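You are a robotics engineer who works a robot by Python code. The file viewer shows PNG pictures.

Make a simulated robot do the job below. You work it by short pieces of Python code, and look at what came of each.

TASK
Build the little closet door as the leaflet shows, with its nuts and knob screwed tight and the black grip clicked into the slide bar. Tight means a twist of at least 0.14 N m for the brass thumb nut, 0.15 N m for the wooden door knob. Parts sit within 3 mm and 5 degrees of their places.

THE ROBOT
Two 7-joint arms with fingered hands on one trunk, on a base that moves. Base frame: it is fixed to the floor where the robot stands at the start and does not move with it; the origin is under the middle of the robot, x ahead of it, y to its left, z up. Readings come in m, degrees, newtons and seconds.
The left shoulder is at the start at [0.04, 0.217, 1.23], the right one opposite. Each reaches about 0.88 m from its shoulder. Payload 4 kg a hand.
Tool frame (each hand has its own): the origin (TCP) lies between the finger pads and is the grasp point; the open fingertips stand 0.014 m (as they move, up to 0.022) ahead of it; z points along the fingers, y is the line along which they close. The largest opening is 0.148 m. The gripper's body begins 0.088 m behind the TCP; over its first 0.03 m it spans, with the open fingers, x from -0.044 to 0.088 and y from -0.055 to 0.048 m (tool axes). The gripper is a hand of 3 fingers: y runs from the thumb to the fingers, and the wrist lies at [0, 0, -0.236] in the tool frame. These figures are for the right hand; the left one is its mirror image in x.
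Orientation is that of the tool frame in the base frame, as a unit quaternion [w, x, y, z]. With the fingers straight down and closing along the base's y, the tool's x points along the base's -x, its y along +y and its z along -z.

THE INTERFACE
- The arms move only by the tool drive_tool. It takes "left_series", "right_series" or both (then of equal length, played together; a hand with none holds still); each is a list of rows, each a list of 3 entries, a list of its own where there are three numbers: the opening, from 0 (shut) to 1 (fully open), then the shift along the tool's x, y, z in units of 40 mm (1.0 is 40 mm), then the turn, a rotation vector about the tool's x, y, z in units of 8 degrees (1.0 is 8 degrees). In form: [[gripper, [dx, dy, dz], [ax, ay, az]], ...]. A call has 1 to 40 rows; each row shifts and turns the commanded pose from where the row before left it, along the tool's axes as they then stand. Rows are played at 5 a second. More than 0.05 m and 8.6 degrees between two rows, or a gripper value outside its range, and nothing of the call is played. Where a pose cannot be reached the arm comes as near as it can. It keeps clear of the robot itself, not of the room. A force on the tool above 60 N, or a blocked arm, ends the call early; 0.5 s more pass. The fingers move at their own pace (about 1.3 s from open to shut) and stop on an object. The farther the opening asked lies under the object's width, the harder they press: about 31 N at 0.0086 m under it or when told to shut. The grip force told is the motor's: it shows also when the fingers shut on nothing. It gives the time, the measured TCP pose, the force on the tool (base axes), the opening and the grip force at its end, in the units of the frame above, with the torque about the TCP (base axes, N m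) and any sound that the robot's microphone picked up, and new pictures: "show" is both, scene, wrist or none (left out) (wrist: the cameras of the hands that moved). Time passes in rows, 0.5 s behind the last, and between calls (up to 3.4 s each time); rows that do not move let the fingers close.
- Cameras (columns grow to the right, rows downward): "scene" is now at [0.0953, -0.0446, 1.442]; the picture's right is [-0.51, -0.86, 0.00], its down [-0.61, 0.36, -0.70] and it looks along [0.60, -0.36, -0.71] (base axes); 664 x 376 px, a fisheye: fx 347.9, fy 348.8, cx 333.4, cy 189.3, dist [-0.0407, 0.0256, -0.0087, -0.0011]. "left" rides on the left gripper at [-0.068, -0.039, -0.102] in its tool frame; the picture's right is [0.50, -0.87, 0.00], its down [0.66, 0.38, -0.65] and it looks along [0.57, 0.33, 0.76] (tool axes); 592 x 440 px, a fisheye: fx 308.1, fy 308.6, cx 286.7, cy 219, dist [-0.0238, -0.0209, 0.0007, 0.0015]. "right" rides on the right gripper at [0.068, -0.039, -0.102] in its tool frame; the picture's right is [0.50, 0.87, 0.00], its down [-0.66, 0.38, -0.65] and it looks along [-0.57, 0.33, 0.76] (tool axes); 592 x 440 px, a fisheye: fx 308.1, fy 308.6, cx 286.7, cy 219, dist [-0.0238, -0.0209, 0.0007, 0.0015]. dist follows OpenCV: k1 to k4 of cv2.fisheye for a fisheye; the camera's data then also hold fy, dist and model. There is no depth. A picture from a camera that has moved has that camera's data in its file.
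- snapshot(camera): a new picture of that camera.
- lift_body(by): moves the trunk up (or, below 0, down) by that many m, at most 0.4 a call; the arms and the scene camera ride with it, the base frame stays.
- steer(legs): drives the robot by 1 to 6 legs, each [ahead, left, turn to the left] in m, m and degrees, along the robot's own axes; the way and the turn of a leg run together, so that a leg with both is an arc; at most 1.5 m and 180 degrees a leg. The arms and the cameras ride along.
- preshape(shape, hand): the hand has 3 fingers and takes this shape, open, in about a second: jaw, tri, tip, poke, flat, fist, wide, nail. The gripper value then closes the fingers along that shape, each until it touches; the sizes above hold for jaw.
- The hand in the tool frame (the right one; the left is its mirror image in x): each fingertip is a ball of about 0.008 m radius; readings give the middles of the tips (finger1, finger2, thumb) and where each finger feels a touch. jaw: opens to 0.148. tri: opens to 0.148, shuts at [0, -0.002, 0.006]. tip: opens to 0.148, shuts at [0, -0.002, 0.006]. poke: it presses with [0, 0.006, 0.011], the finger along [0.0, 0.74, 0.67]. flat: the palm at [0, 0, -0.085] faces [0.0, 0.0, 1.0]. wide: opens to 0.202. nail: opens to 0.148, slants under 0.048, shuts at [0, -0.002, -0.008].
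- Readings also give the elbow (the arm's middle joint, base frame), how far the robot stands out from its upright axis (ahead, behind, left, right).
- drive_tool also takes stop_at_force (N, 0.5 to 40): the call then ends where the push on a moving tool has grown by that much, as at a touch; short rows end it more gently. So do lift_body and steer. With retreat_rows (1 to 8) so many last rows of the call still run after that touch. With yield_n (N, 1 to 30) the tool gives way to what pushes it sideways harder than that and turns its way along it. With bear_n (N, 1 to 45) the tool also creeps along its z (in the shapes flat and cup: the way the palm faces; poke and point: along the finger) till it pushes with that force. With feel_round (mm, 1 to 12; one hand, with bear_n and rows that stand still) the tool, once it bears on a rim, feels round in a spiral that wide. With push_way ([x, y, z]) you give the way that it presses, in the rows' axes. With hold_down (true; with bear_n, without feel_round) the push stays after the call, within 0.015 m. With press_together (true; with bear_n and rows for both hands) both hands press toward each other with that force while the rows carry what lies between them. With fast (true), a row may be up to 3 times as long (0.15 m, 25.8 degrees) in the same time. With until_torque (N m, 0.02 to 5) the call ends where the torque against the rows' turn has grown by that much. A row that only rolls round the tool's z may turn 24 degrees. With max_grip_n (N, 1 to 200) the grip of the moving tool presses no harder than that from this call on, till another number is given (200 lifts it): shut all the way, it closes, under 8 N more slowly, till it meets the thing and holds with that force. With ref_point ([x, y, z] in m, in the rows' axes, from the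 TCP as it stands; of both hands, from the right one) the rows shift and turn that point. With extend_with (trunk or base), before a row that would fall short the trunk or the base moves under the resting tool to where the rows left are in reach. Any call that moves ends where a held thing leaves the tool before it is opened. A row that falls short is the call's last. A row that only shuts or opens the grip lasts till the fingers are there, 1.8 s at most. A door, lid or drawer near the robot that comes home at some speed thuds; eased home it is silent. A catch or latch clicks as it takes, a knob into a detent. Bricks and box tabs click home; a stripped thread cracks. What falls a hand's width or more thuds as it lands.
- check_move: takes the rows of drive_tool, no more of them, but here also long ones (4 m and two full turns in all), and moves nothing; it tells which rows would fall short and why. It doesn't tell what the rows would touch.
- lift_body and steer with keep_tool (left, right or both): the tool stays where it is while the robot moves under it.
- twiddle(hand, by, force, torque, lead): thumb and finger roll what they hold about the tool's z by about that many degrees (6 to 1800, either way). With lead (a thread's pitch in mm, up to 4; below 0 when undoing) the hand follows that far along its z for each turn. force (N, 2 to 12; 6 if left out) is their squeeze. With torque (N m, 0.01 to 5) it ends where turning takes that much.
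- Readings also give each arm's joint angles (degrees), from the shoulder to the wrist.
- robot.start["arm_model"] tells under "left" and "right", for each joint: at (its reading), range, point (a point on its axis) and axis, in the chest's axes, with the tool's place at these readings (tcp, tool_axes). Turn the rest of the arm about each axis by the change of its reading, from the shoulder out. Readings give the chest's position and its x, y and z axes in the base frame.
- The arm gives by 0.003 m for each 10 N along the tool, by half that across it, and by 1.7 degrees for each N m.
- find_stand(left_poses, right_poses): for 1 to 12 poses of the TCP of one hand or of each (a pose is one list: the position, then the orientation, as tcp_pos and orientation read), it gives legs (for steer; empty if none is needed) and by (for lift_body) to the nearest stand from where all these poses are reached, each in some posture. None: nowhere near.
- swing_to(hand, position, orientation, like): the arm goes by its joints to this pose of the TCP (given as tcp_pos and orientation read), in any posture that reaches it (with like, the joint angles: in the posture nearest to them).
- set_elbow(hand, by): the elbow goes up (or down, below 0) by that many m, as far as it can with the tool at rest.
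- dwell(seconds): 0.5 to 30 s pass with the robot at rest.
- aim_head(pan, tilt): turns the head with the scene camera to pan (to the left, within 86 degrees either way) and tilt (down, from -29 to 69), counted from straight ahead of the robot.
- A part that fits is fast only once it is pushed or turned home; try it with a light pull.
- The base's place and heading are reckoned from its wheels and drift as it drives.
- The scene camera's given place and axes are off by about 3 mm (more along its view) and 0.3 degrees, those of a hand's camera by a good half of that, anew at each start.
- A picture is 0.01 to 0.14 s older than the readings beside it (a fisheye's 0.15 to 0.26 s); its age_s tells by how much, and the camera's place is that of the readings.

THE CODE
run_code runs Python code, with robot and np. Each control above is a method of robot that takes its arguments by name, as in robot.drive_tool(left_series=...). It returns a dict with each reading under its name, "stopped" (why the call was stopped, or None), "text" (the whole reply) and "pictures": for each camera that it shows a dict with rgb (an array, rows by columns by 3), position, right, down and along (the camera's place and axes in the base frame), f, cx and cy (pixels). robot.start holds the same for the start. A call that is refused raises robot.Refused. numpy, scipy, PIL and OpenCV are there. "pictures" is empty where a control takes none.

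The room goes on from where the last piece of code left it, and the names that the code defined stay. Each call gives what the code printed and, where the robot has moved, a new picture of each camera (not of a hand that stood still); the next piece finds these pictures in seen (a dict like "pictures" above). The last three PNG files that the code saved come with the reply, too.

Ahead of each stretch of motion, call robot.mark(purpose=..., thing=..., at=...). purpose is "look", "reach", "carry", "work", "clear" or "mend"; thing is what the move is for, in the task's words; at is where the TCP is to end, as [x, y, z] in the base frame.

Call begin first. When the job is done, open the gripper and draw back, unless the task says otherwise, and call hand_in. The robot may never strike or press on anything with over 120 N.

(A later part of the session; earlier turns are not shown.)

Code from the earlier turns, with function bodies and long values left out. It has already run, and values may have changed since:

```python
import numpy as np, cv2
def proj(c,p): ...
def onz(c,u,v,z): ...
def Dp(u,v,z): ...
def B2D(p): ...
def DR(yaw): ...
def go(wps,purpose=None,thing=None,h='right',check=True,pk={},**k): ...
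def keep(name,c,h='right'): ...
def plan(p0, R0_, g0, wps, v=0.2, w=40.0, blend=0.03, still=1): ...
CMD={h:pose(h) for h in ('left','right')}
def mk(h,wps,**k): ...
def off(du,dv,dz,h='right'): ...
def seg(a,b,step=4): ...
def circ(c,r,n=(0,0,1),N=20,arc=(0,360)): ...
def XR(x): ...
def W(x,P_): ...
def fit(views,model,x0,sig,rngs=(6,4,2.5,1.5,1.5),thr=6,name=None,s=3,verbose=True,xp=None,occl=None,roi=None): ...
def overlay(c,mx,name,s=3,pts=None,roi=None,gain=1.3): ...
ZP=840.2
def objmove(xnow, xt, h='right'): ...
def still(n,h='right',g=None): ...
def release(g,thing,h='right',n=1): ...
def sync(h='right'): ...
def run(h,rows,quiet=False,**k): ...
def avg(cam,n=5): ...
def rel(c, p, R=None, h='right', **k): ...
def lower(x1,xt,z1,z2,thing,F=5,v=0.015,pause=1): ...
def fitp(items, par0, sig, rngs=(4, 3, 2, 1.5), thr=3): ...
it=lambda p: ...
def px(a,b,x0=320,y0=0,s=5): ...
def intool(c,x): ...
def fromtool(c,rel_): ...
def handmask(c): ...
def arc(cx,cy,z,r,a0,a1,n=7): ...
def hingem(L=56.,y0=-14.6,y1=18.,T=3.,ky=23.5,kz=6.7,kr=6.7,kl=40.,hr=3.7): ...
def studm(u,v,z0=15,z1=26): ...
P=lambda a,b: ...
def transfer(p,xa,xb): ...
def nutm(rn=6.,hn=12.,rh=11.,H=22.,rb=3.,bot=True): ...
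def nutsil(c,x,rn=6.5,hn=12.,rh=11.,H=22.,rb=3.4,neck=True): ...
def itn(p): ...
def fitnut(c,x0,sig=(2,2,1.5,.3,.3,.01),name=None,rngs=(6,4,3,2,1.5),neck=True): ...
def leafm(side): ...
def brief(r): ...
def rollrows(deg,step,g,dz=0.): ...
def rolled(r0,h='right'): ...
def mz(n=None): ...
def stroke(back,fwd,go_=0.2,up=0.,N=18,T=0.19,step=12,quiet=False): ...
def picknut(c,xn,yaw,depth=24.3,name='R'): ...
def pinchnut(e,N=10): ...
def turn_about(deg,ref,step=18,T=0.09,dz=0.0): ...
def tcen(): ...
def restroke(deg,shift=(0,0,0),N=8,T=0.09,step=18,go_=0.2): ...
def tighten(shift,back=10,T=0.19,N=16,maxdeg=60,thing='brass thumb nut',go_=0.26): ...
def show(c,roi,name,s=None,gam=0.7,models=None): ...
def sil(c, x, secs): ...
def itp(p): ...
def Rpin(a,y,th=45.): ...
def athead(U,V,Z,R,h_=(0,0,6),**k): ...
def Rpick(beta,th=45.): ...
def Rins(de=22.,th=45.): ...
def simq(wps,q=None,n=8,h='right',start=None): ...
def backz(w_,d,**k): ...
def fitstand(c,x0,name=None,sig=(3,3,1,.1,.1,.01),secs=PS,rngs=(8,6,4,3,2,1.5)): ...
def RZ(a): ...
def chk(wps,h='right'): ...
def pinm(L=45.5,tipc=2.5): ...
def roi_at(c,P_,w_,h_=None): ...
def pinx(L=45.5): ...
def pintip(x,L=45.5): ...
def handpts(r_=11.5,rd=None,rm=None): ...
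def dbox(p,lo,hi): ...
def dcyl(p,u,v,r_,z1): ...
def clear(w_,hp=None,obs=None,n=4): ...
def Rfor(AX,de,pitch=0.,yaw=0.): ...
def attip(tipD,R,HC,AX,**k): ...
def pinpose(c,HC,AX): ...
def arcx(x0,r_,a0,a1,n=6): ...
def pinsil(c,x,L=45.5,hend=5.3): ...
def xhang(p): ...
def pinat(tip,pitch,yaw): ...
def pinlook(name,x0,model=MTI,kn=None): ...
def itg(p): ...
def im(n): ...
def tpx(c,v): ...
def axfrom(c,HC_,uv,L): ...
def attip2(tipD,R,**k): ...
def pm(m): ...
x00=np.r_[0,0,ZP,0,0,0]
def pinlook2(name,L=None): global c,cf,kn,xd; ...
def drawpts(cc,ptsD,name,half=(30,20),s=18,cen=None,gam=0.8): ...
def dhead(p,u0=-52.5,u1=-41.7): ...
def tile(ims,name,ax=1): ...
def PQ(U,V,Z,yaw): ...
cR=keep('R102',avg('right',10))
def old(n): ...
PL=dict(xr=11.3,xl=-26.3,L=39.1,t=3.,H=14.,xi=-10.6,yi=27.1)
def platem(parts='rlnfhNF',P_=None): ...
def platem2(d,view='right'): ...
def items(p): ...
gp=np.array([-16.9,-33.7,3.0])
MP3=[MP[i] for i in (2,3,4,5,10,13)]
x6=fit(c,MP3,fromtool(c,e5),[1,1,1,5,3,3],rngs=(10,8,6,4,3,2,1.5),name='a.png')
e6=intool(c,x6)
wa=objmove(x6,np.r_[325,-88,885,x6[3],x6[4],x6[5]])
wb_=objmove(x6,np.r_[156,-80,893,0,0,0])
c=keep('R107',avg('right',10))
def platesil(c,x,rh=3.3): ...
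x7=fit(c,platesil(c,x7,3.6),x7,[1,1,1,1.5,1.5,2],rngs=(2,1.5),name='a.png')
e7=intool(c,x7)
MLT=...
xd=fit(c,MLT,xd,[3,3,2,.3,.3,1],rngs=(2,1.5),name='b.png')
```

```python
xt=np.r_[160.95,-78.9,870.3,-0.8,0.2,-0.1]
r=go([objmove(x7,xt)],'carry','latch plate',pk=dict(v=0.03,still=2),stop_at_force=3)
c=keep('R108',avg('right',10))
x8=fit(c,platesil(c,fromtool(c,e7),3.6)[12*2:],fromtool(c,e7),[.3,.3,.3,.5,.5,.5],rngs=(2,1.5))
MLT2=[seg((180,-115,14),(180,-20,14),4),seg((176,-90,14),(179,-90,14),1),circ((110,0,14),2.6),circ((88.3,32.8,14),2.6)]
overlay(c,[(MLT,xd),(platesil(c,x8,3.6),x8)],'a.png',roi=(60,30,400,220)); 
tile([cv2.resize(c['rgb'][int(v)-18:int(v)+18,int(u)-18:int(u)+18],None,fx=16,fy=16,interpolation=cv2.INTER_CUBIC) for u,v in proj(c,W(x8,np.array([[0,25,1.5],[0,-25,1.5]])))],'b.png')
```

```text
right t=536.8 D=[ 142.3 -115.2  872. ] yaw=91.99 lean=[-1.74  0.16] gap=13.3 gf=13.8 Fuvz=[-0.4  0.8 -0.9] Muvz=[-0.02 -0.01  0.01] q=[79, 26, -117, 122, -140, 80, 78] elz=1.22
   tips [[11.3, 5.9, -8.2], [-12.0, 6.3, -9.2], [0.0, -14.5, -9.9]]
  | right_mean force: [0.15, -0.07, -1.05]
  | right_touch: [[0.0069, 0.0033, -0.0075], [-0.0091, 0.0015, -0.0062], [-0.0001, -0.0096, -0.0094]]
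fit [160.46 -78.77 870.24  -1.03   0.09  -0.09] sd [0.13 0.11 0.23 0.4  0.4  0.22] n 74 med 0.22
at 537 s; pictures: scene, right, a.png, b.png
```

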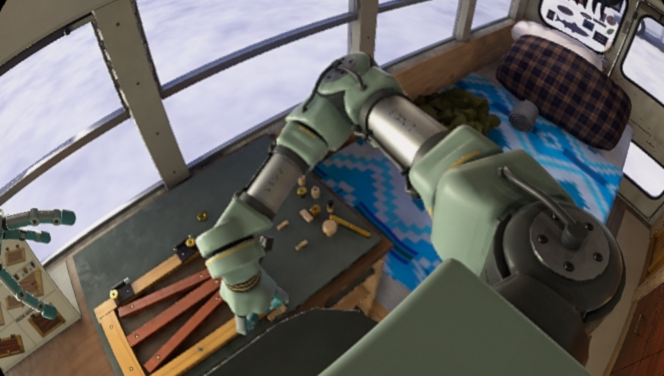

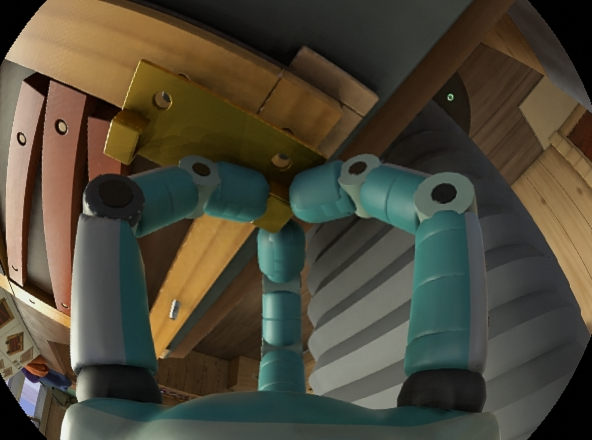

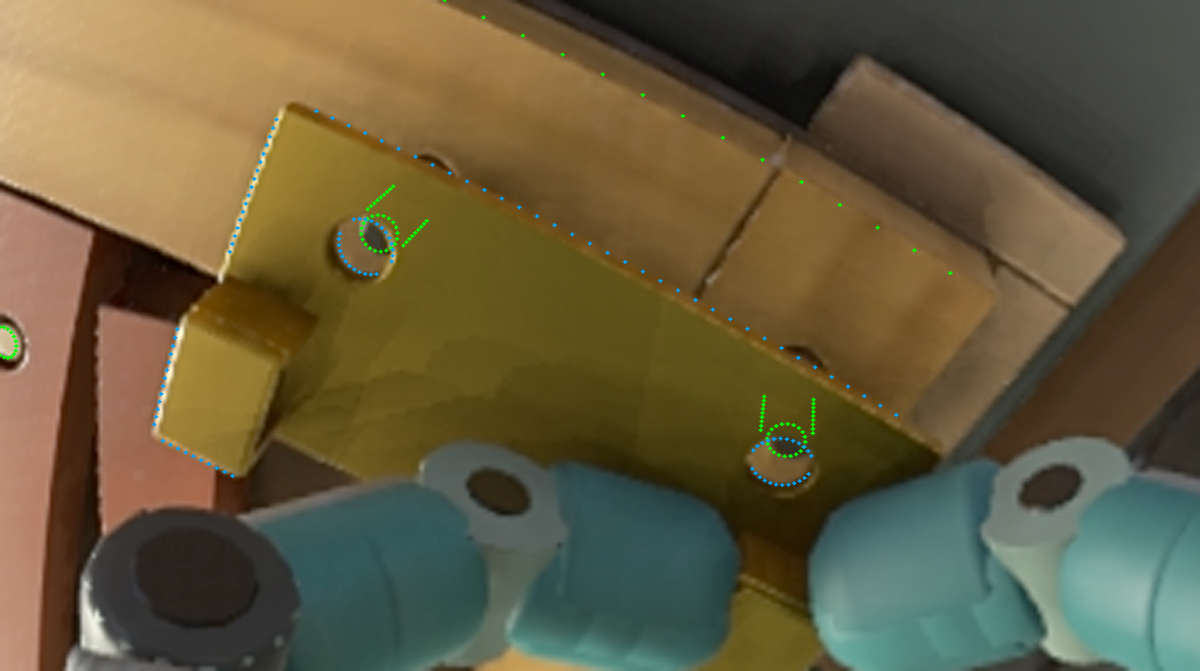

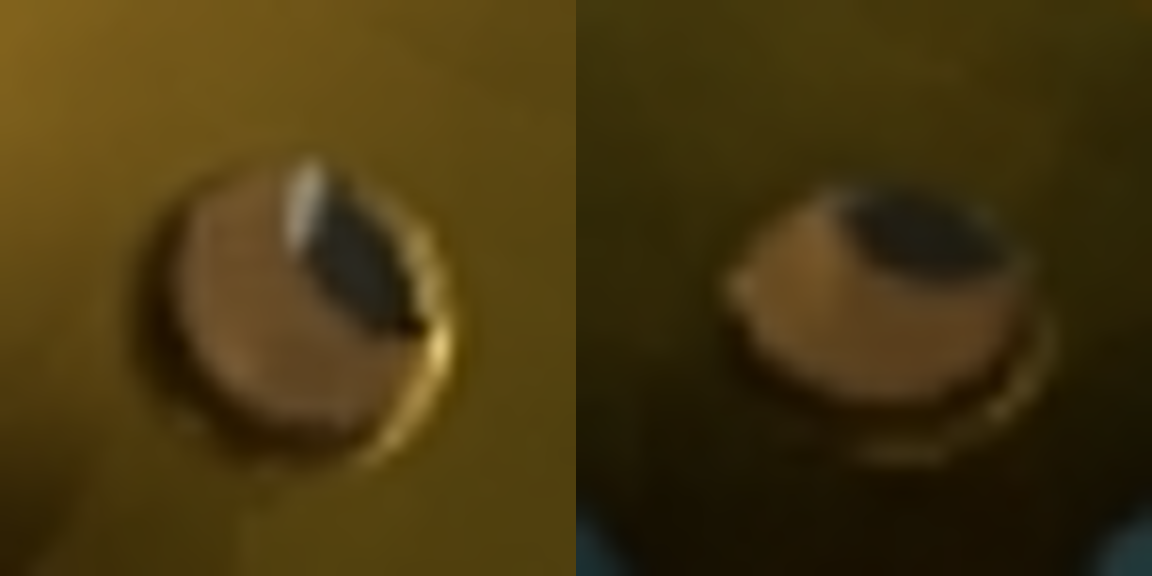

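```python
r=lower(x8,np.r_[160.9,-78.9,0,-0.7,0.1,-0.1],869.5,852,'latch plate',F=3.5,v=0.015,pause=0)
c=keep('R109',avg('right',10))
x9=fit(c,platesil(c,fromtool(c,e7),3.6)[12*2:],fromtool(c,e7),[.7,.7,.7,1,1,1],rngs=(3,2,1.5))
overlay(c,[(MLT,xd),(platesil(c,x9,3.6),x9)],'a.png',roi=(60,30,400,220))
```

```text
right t=539.0 D=[ 142.6 -115.6  856.5] yaw=92.16 lean=[-1.74  0.73] gap=13.7 gf=14.3 Fuvz=[ 0.5 -0.3 -0.7] Muvz=[-0.04  0.03 -0.01] q=[77, 26, -118, 120, -143, 79, 79] elz=1.21
   tips [[11.3, 5.9, -8.2], [-12.0, 6.3, -9.2], [0.0, -14.5, -9.9]]
  STOPPED: stopped in row 8 (right hand): the force on the tool changed by as much as was asked; the commanded pose now lies on the row's line, as far along as the tool got
  | right_touch: [[0.0064, 0.003, -0.0076], [-0.0082, 0.0019, -0.0062], [0.0007, -0.01, -0.0093]]
  | stopped in row 8 (right hand): the force on the tool changed by as much as was asked; the commanded pose now lies on the row's line, as far along as the tool got
fit [160.09 -78.21 855.38  -1.5   -0.45  -0.08] sd [0.23 0.15 0.46 0.69 0.6  0.33] n 75 med 0.15
at 539 s; pictures: scene, right, a.png
```

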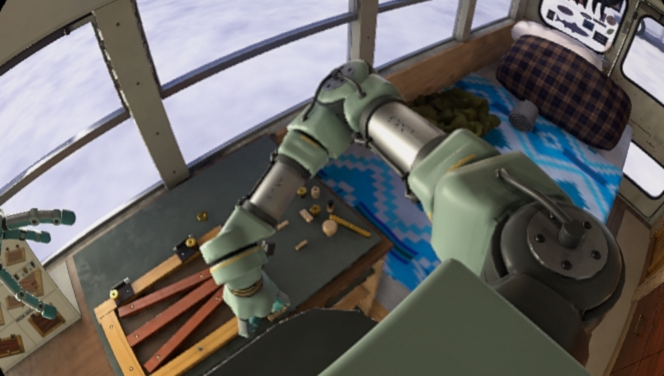

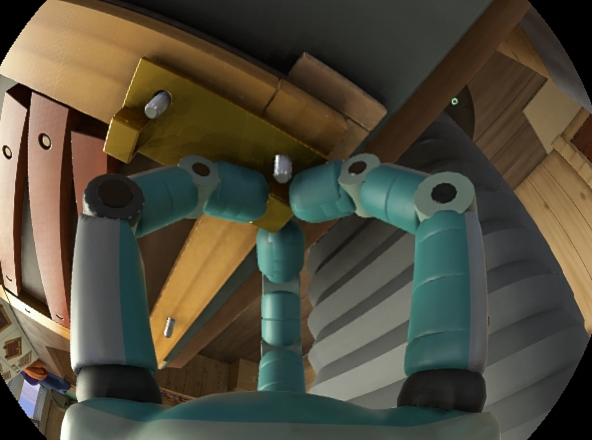

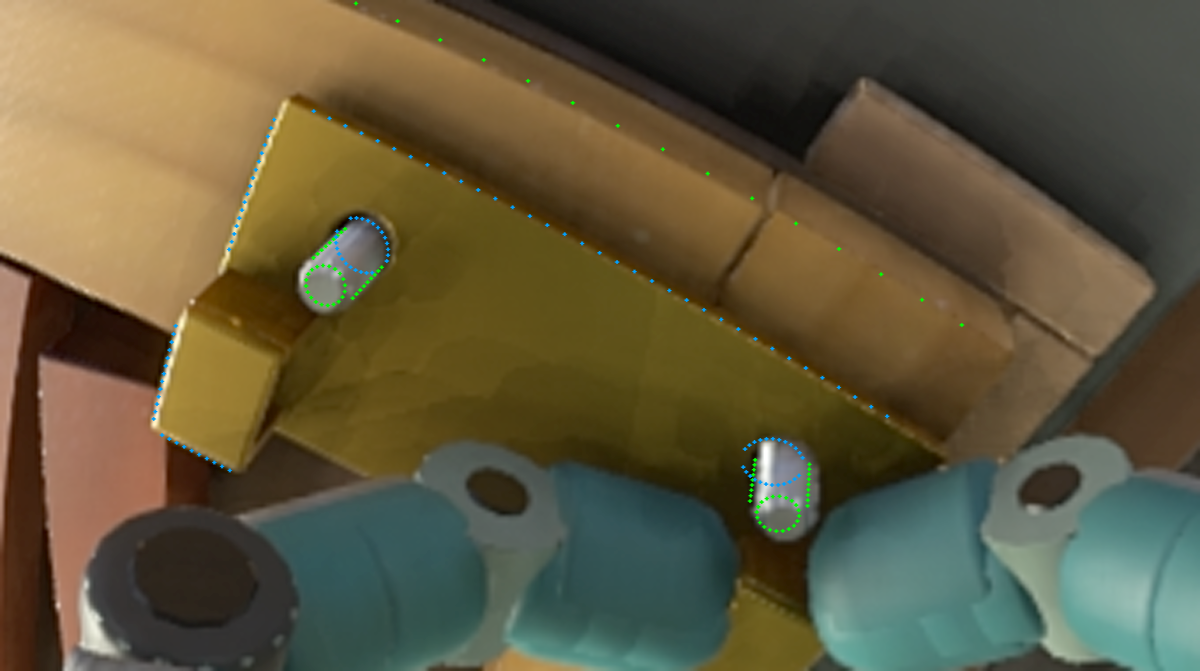

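```python
def barm(c,x,w=5.,h=8.,L=53.,ch=4.,y0=-49,y1=49,ends='nf',hole=True):
    e=XR(x).T@(B2D(c['position'])-np.array(x[:3],float)); s_=np.sign(e[0]); m=[seg((-s_*w,y0,h),(-s_*w,y1,h),2)]
    if abs(e[0])>w+8: m+=[seg((s_*w,y0,0),(s_*w,y1,0),2),seg((s_*(w-.2),y0,h-.1),(s_*(w-.2),y1,h-.1),2)]
    else: m+=[seg((s_*w,y0,h),(s_*w,y1,h),2)]
    if 'n' in ends: m+=[seg((-2.5,-L,h),(2.5,-L,h),.7)]
    if 'f' in ends: m+=[seg((-2.5,L,h),(2.5,L,h),.7)]
    if hole: m+=[circ((0,0,h-.2),2.2,N=14)]
    return m
c91,c94,c42=old('R91'),old('R94'),old('R42')
xb=fit(cR,barm(cR,np.r_[426,-70,830,0,0,17],ends='n'),np.r_[426,-70,829.7,0,0,17],[2,2,.3,.1,.1,1.5],rngs=(4,3,2,1.5),name='a.png')
xb94=fit(c94,barm(c94,xb,y0=0,ends='f'),xb+[-3,2,1,0,0,0],[3,3,.5,.1,.1,1.5],rngs=(8,6,4,3,2,1.5),name='b.png')
xb91=fit(c91,barm(c91,xb,y0=-5,ends='f'),xb94,[3,3,.5,.1,.1,1.5],rngs=(8,6,4,3,2,1.5),name='c.png')
```

```text
fit [427.08 -69.25 829.73   0.    -0.02  17.09] sd [0.13 0.25 0.3  0.1  0.1  0.15] n 149 med 0.5
fit [422.46 -68.5  831.35   0.02  -0.01  16.55] sd [0.24 0.13 0.41 0.1  0.1  0.2 ] n 88 med 0.41
fit [422.69 -67.53 831.26   0.     0.01  16.65] sd [0.2  0.1  0.32 0.1  0.1  0.17] n 102 med 0.33
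at 539 s; pictures: a.png, b.png, c.png
```

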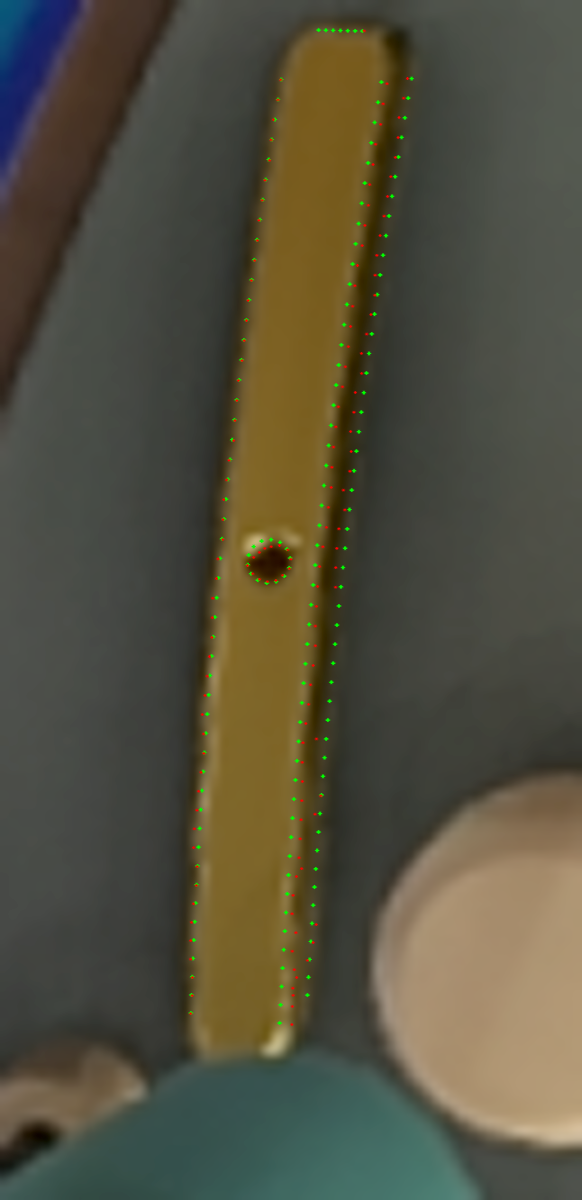

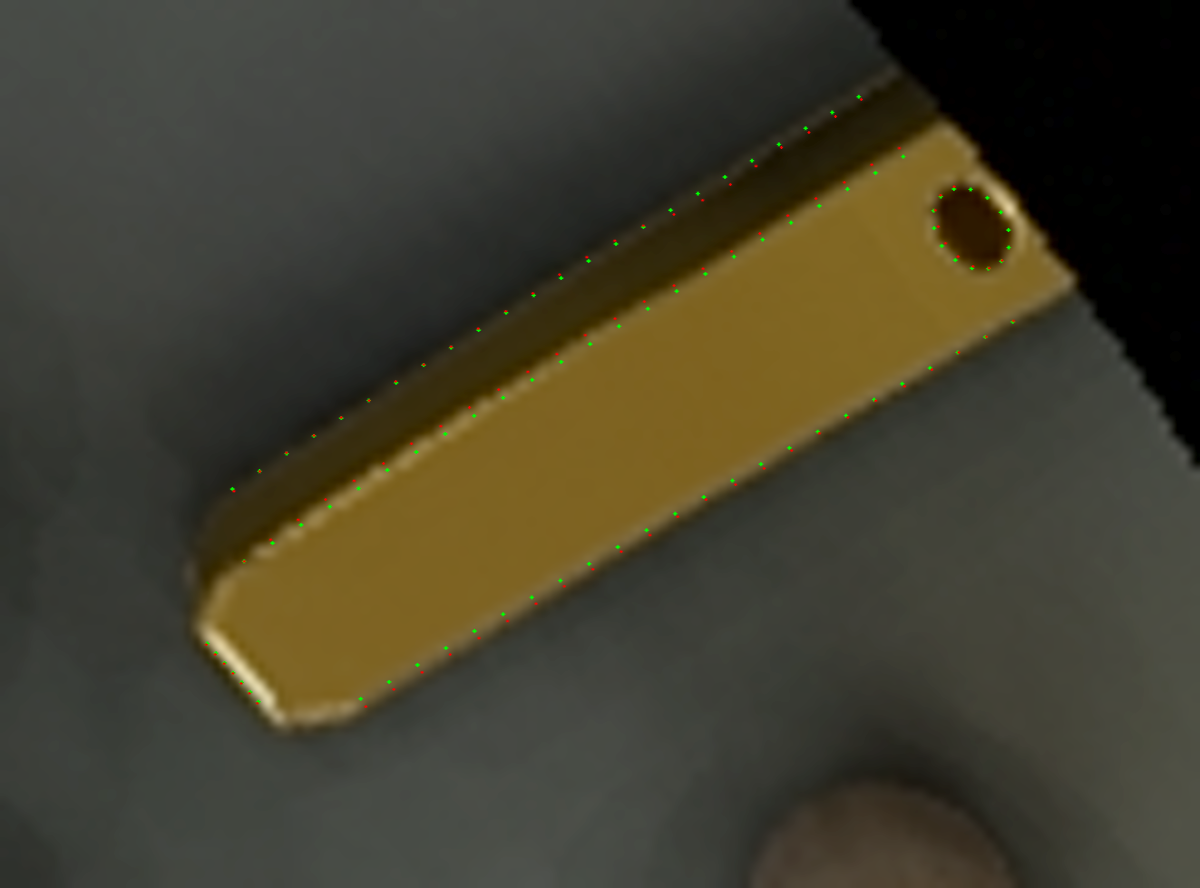

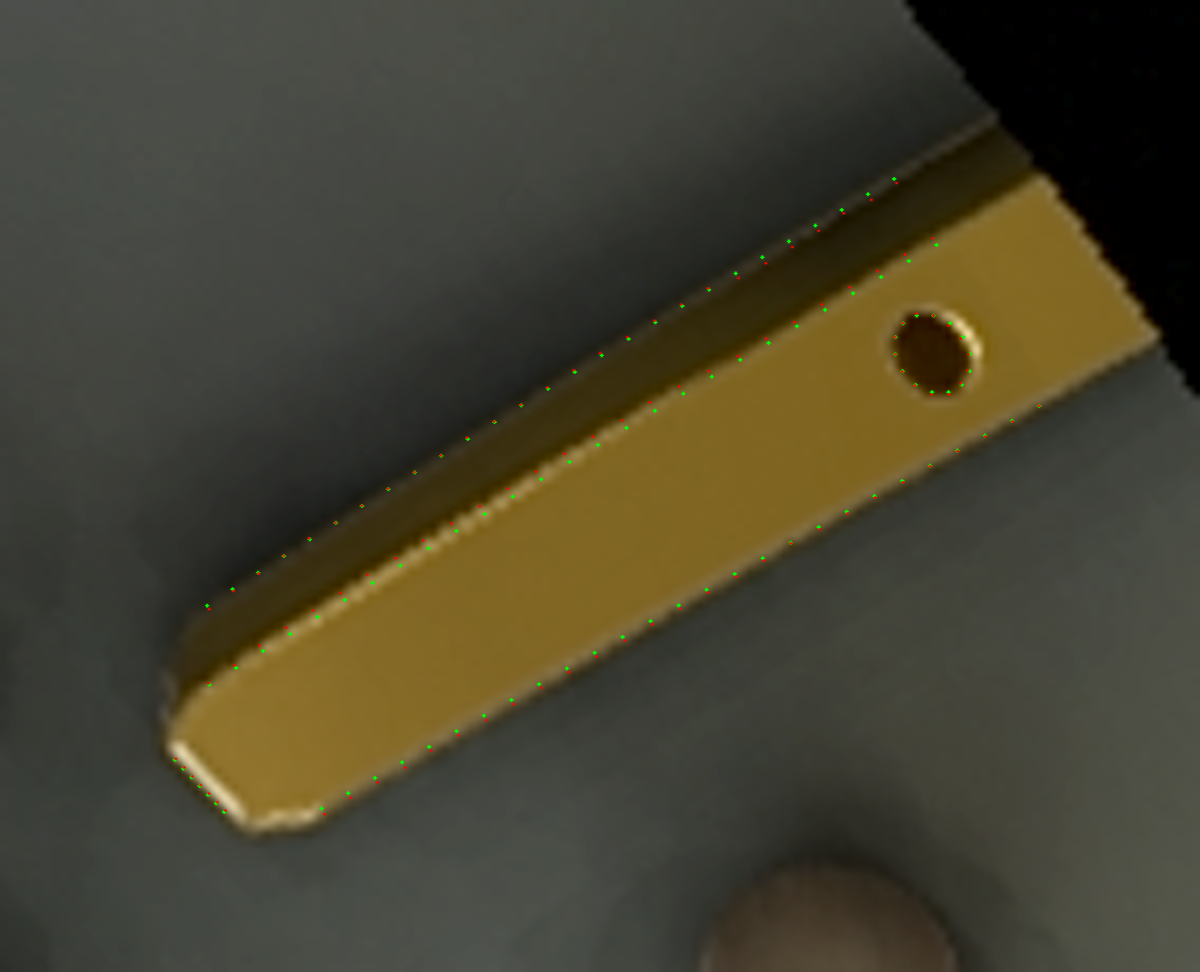

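```python
def handnail(r_=21.):
    out=[]
    for nm,az in (('f1',30),('f2',150),('th',270)):
        e=np.array([np.cos(np.radians(az)),np.sin(np.radians(az)),0]); Z=np.array([0,0,1.])
        ch=[(r_*e-8.5*Z,8),((r_+24)*e-17*Z,10),((r_+42)*e-46*Z,13.5),(40*e-95*Z,16)]
        for i in range(3):
            for t in np.linspace(0,1,5)[:4 if i<2 else 5]: out.append((nm+'%d'%i,ch[i][0]*(1-t)+ch[i+1][0]*t,ch[i][1]*(1-t)+ch[i+1][1]*t))
    return out+[h for h in handpts() if h[0] in('palm','cam','wrist','wrist2')]
# knob place
uv=px(505,975,140,0,9); print('knob top',[B2D(onz(cR,*uv,z/1000)).round(1) for z in (865,870,875)])
OB4={'knob':lambda p:dcyl(p,382,-53,19,876),'grip':lambda p:dcyl(p,426,0,9,864),'N4':lambda p:dcyl(p,391,4,11,855),'N3':lambda p:dcyl(p,401,75,11,855),'loops':lambda p:min(dcyl(p,141,-112,10,868.5),dcyl(p,141,-48,10,868.5)),'studs':lambda p:min(dcyl(p,158.5,-55,3,868),dcyl(p,158.5,-105,3,868))}
xb=np.r_[426.3,-69,830,0,0,16.9]; gb=np.array([5.2,-15,0.])
wgb=dict(p=W(xb,gb+[0,0,1]),R=DR(xb[5]+180)); print(B2D(wgb['p']),clear(wgb,handnail(21),OB4))
sync('right'); p,Rc=CMD['right']
ws=[dict(p=off(0,0,32),R=Rc,v=0.1),dict(p=W(xb,gb+[0,0,62]),R=DR(xb[5]+180),g=0.18),dict(p=W(xb,gb+[0,0,24]),R=DR(xb[5]+180),v=0.1)]
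seq=plan(p,Rc,.18,ws,v=0.2,w=41,blend=0.02)
for p_,R_,g_ in seq[::2]: print(B2D(p_).round(),clear(dict(p=p_,R=R_),handnail(21),OB4,1))
print(robot.check_move(right_series=mk('right',ws,v=0.2,w=41,blend=0.02))['text'][:200])
```

```text
knob top [array([380.6, -53.4, 865. ]), array([380.1, -55.7, 870. ]), array([379.6, -58. , 875. ])]
[435.636  -81.8406 831.    ] [('f12/grip', 12.5), ('f11/grip', 12.8), ('th1/knob', 13.8), ('th0/knob', 14.9)]
[ 143. -116.  866.] [('th0/loops', 1.8)]
[ 170. -112.  889.] [('f20/loops', 22.7)]
[ 214. -107.  889.] [('th1/studs', 42.1)]
[ 259. -102.  890.] [('f11/knob', 62.9)]
[303. -97. 890.] [('f11/knob', 30.3)]
[348. -92. 891.] [('f10/knob', 17.5)]
[392. -87. 891.] [('f10/knob', 16.7)]
[434. -82. 883.] [('th0/knob', 22.7)]
[436. -82. 854.] [('th1/knob', 13.9)]
every row is in reach
right fingertips at the last pose, as now bent (base frame): [[0.41, -0.515, 0.865], [0.386, -0.516, 0.865], [0.398, -0.495, 0.865]]
at 539 s; pictures: scene
```

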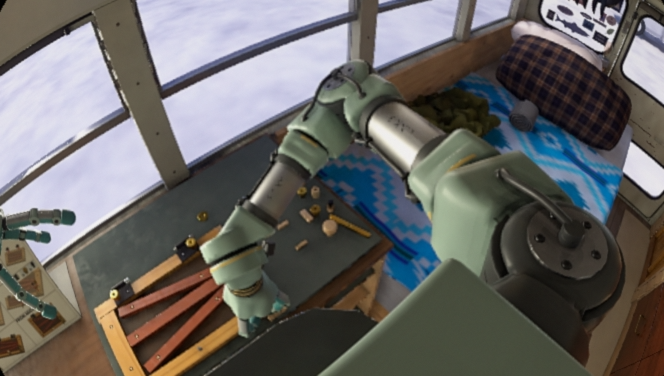

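```python
release(0.18,'latch plate')
ws[0]['v']=0.08
r=go(ws,'reach','slide bar',pk=dict(v=0.2,w=41,blend=0.02,still=2))
c=keep('R110',avg('right',10)); cL=keep('L110',avg('left',8)); cS=keep('S110',avg('scene',8))
uv=proj(cL,np.array([Dp(150,-80,860)]))[0]; show(cL,(int(uv[0])-40,int(uv[1])-30,int(uv[0])+40,int(uv[1])+30),'b.png',12)
```

```text
right t=545.6 D=[435.2 -81.2 854.7] yaw=-163.22 lean=[0.11 0.03] gap=27.2 gf=0.1 Fuvz=[0.4 0.1 0.4] Muvz=[-0.01 -0.01  0.02] q=[84, 66, -124, 110, -126, 64, -73] elz=1.26
   tips [[18.9, 11.4, -7.8], [-17.8, 10.0, -7.1], [0.0, -20.5, -8.2]]
  | right_mean force: [0.18, -0.04, -0.21]
b.png origin 207 46 scale 12
at 546 s; pictures: scene, right, b.png
```

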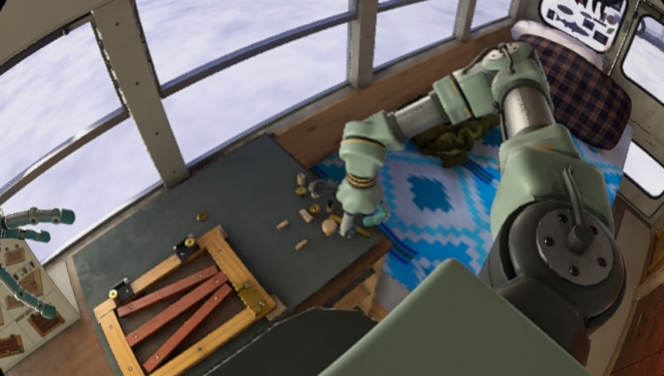

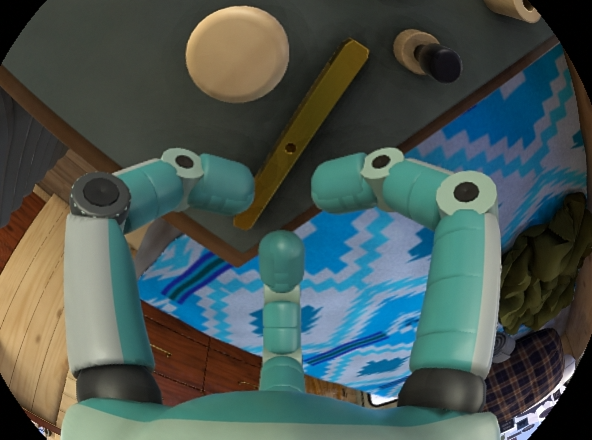

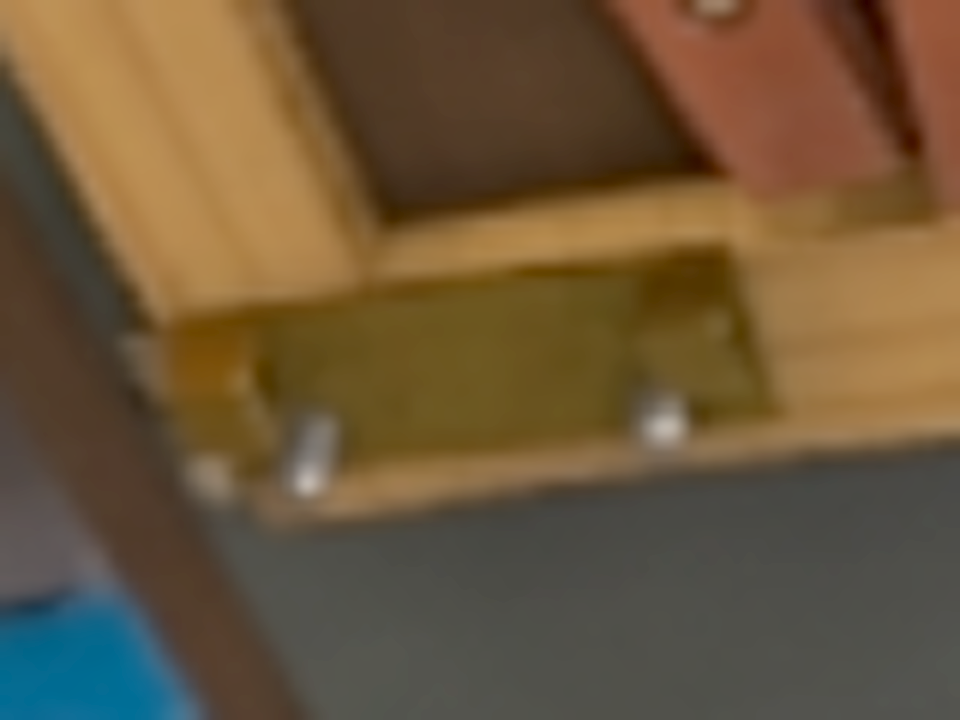

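```python
c=im('R110')
def barm2(c,x,w=5.,h=7.6,L=53.,y0=-15,y1=48,near=True):
    m=[seg((w,y0,h-.3),(w,y1,h-.3),2),seg((-w,y0,0.2),(-w,y1,0.2),2),seg((-w+.2,y0,h-.2),(-w+.2,y1,h-.2),2),seg((-2.5,L,h-.3),(2.5,L,h-.3),.5),circ((0,0,h-.3),2.3,N=16)]
    if near: m+=[seg((-2.5,-L,h-.3),(2.5,-L,h-.3),.5),seg((w,-48,h-.3),(w,y0,h-.3),2)]
    return m
xb=fit(c,barm2(c,xb),xb,[3,3,1,.1,.1,1.5],rngs=(6,4,3,2,1.5),name='a.png')
par,sd=fitp(lambda p:[(c,barm2(c,None,*p[:3]),np.r_[p[3:6],0,0,p[6]])],np.r_[5,7.6,53,xb[:3],xb[5]],[.3,1,1,2,2,.7,1],rngs=(2,1.5)); print(par.round(2),sd.round(2))
show(c,(325,25,385,85),'b.png',16); show(c,(380,15,480,95),'c.png',11)
```

```text
fit [427.22 -67.1  830.31   0.05  -0.    17.62] sd [0.08 0.07 0.22 0.1  0.1  0.09] n 145 med 0.36
[  5.27   8.03  52.7  426.98 -66.9  830.27  17.19] [0.05 0.33 0.31 0.26 0.24 0.66 0.07]
b.png origin 325 25 scale 16
c.png origin 380 15 scale 11
at 546 s; pictures: a.png, b.png, c.png
```

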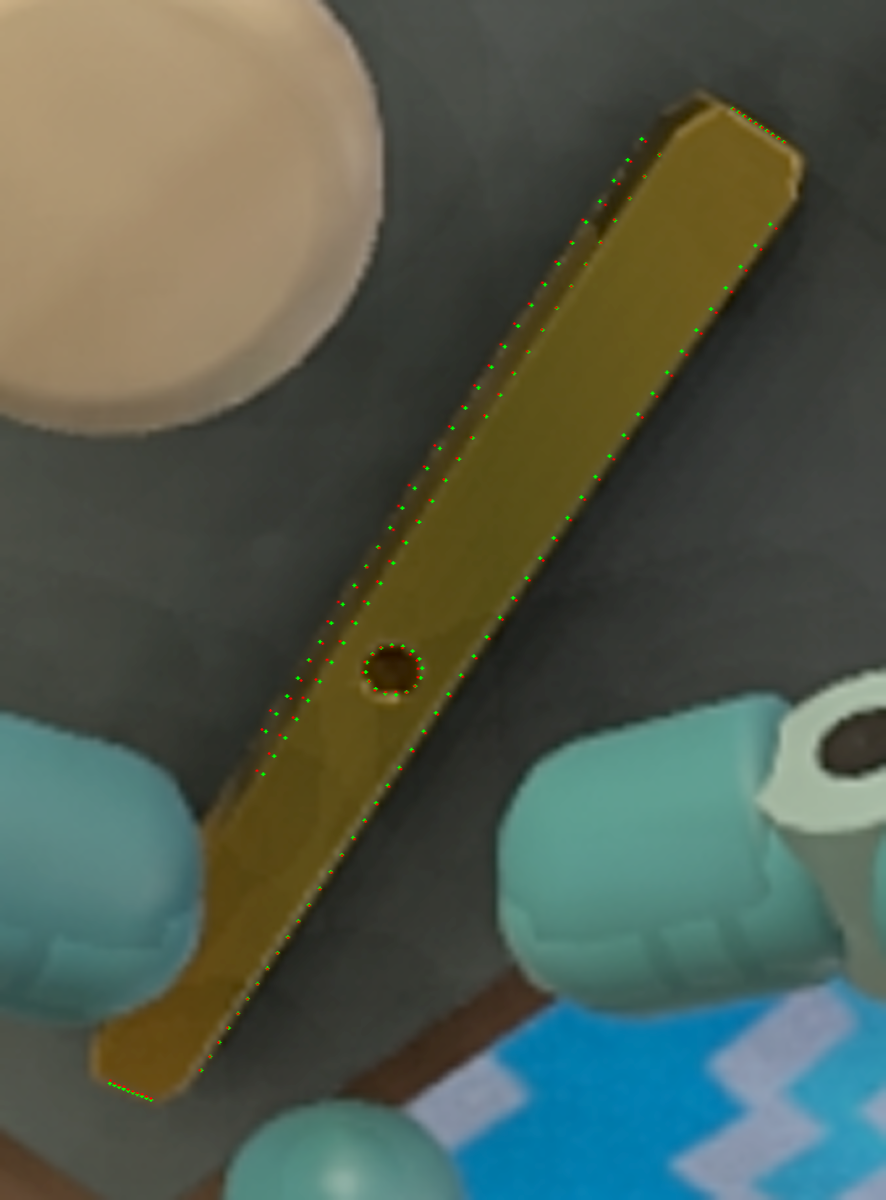

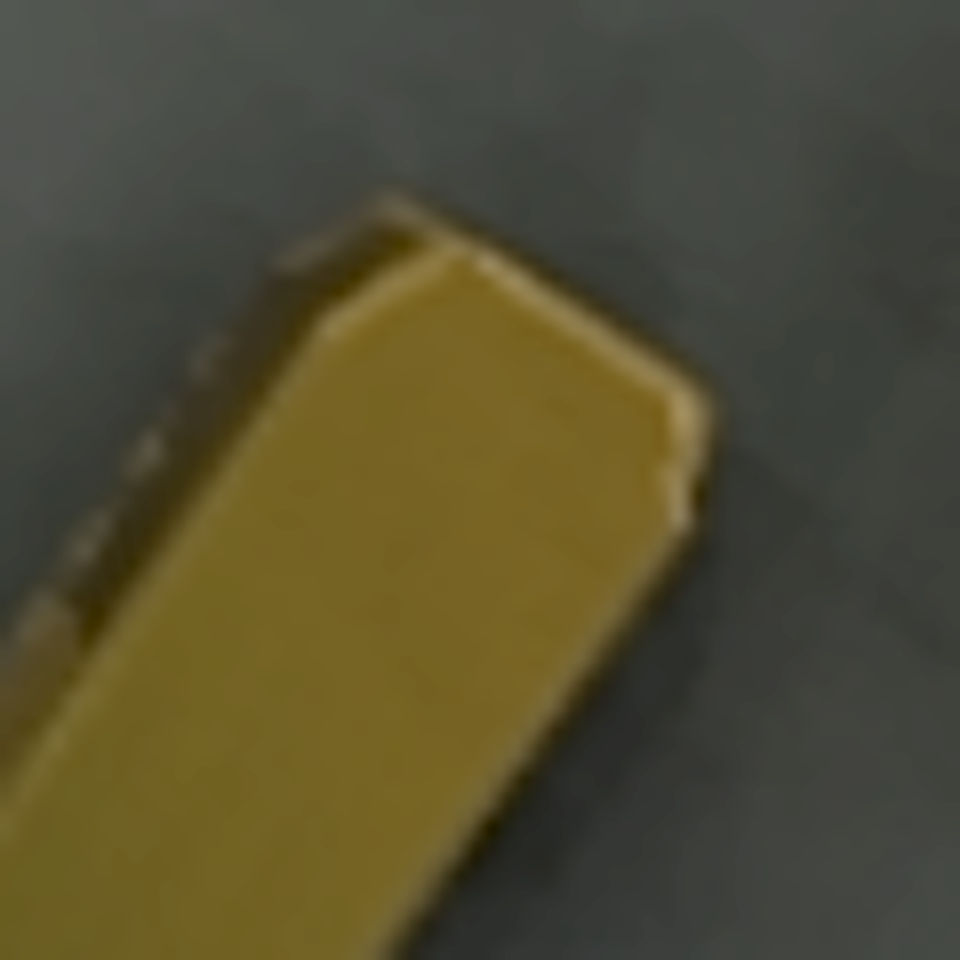

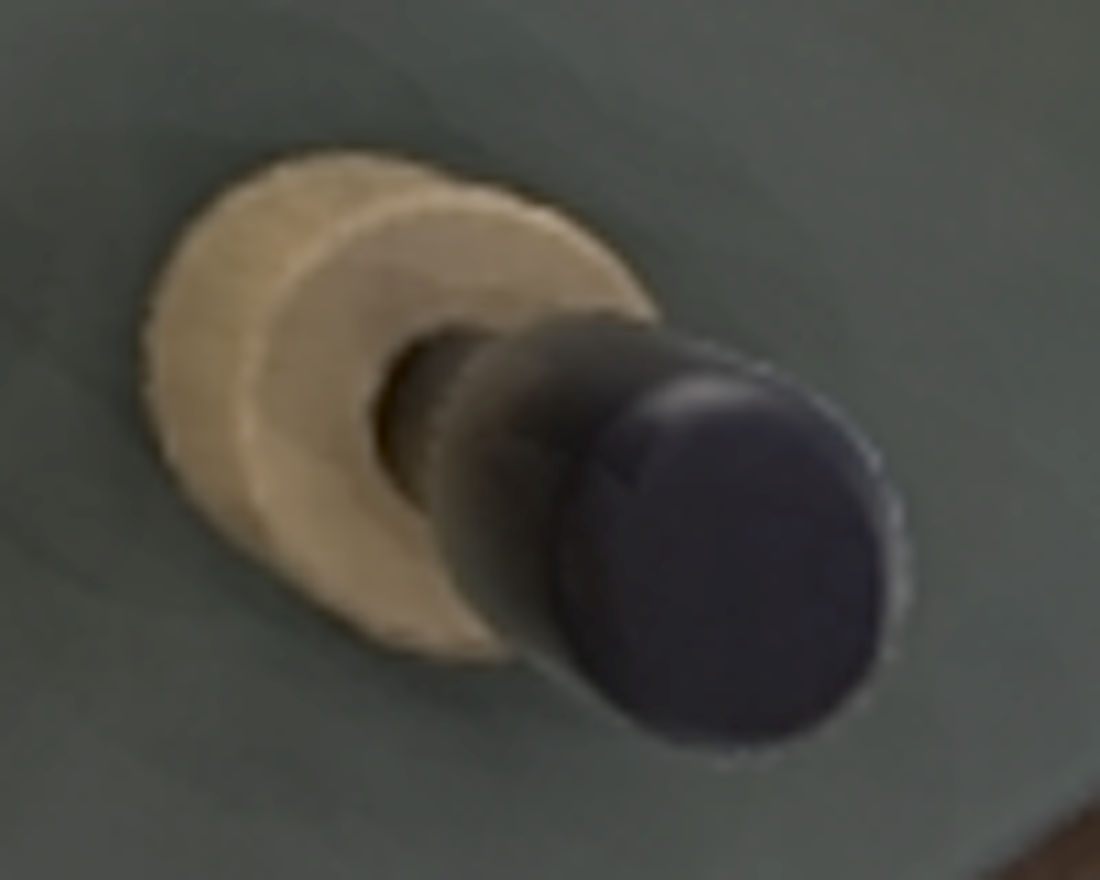

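```python
xb=np.r_[par[3:6],0,0,par[6]]; BP=(5.2,8.0,52.7); gb=np.array([5.0,-15,0.]); Rg=DR(xb[5]+180)
r=go([rel(c,W(xb,gb+[0,0,13]),Rg,v=0.04),rel(c,W(xb,gb+[0,0,-3]),Rg,v=0.015)],'reach','slide bar',pk=dict(blend=0.004,still=1),stop_at_force=2.5)
c=keep('R111',avg('right',8))
xb1=fit(c,barm2(c,None,*BP,y0=2,near=False),xb,[2,2,1,.1,.1,1],rngs=(5,4,3,2,1.5),name='a.png'); e=intool(c,xb1); print(e[0],np.degrees(np.arctan2(e[1][1,1],e[1][0,1])))
```

```text
right t=548.0 D=[434.7 -79.  831.3] yaw=-162.88 lean=[-0.14  0.08] gap=26.8 gf=0.0 Fuvz=[0.2 0.1 0.6] Muvz=[ 0.01 -0.02  0.  ] q=[80, 63, -123, 106, -126, 60, -72] elz=1.25
   tips [[18.9, 11.4, -7.8], [-17.5, 11.3, -7.7], [0.0, -20.5, -8.2]]
  STOPPED: stopped in row 9 (right hand): the force on the tool changed by as much as was asked; the commanded pose now lies on the row's line, as far along as the tool got
  | right_touch: [-, [-0.0154, 0.0093, -0.0007], [-0.0002, -0.0208, -0.0004]]
  | stopped in row 9 (right hand): the force on the tool changed by as much as was asked; the commanded pose now lies on the row's line, as far along as the tool got
fit [427.46 -66.33 831.89   0.01   0.01  17.09] sd [0.1  0.07 0.22 0.1  0.1  0.13] n 89 med 0.15
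[13.9556 -4.927  -0.0789] 0.14677217218612382
at 548 s; pictures: scene, right, a.png
```

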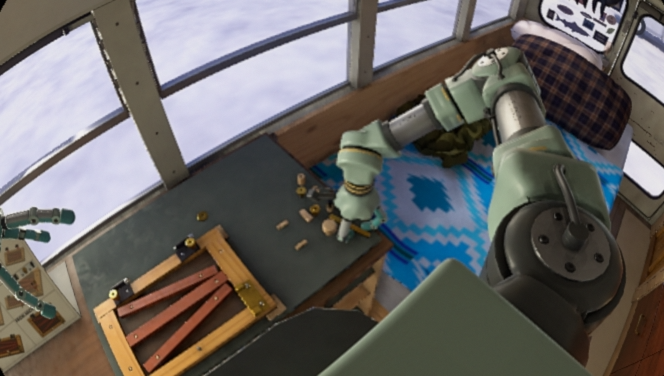

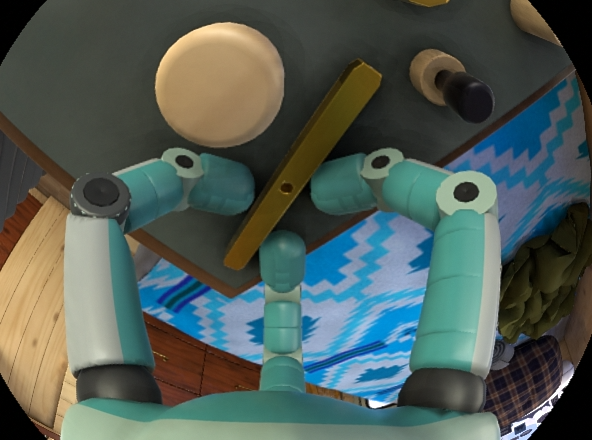

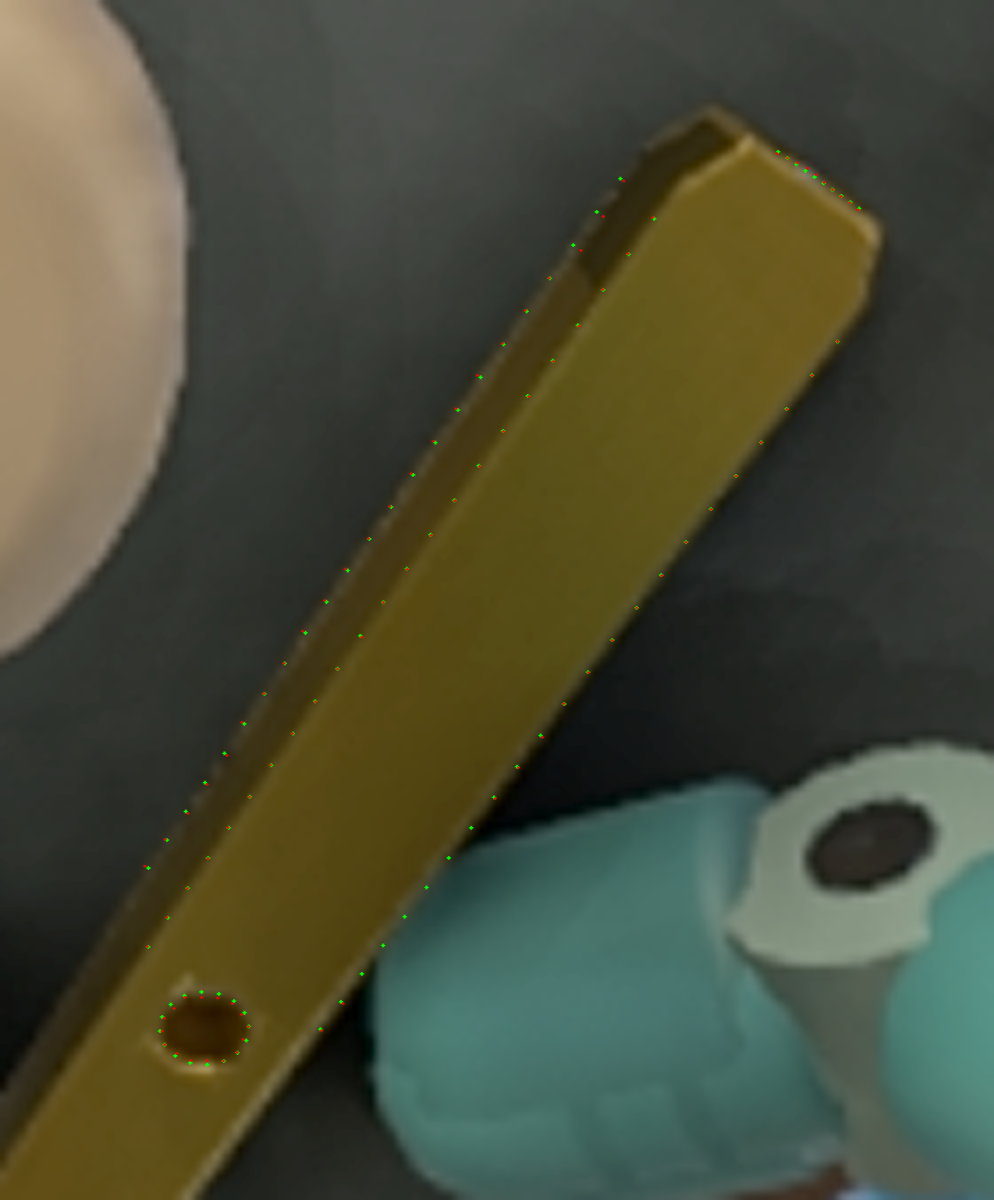

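```python
sync('right')
r=run('right',still(5,g=0.0),max_grip_n=12)
c=keep('R112',avg('right',8))
xb2=fit(c,barm2(c,None,*BP,y0=12,near=False),xb1,[3,2,1,2,3,3],rngs=(10,8,6,4,3,2,1.5),name='a.png'); e=intool(c,xb2); print(e[0],np.degrees(np.arctan2(e[1][1,1],e[1][0,1])))
```

```text
right t=549.7 D=[435.3 -78.5 831.5] yaw=-162.88 lean=[-0.11 -0.03] gap=11.5 gf=12.3 Fuvz=[ 0.4 -0.7  0.9] Muvz=[-0.02  0.    0.  ] q=[80, 63, -123, 106, -126, 60, -72] elz=1.25
   tips [[4.9, 4.9, -9.3], [-8.0, 6.3, -11.6], [0.0, -17.1, -9.1]]
  | right_mean force: [0.06, -0.1, 0.92]
  | right_touch: [[0.0015, 0.001, -0.0057], [-0.0029, 0.0014, -0.0073], [-0.0005, -0.0117, -0.0058]]
fit [429.08 -67.42 832.14  -4.12 -15.92  19.09] sd [0.13 0.18 0.34 1.48 0.59 0.19] n 76 med 0.2
[12.9699 -3.9024 -0.5089] -0.708156334150762
at 550 s; pictures: scene, right, a.png
```

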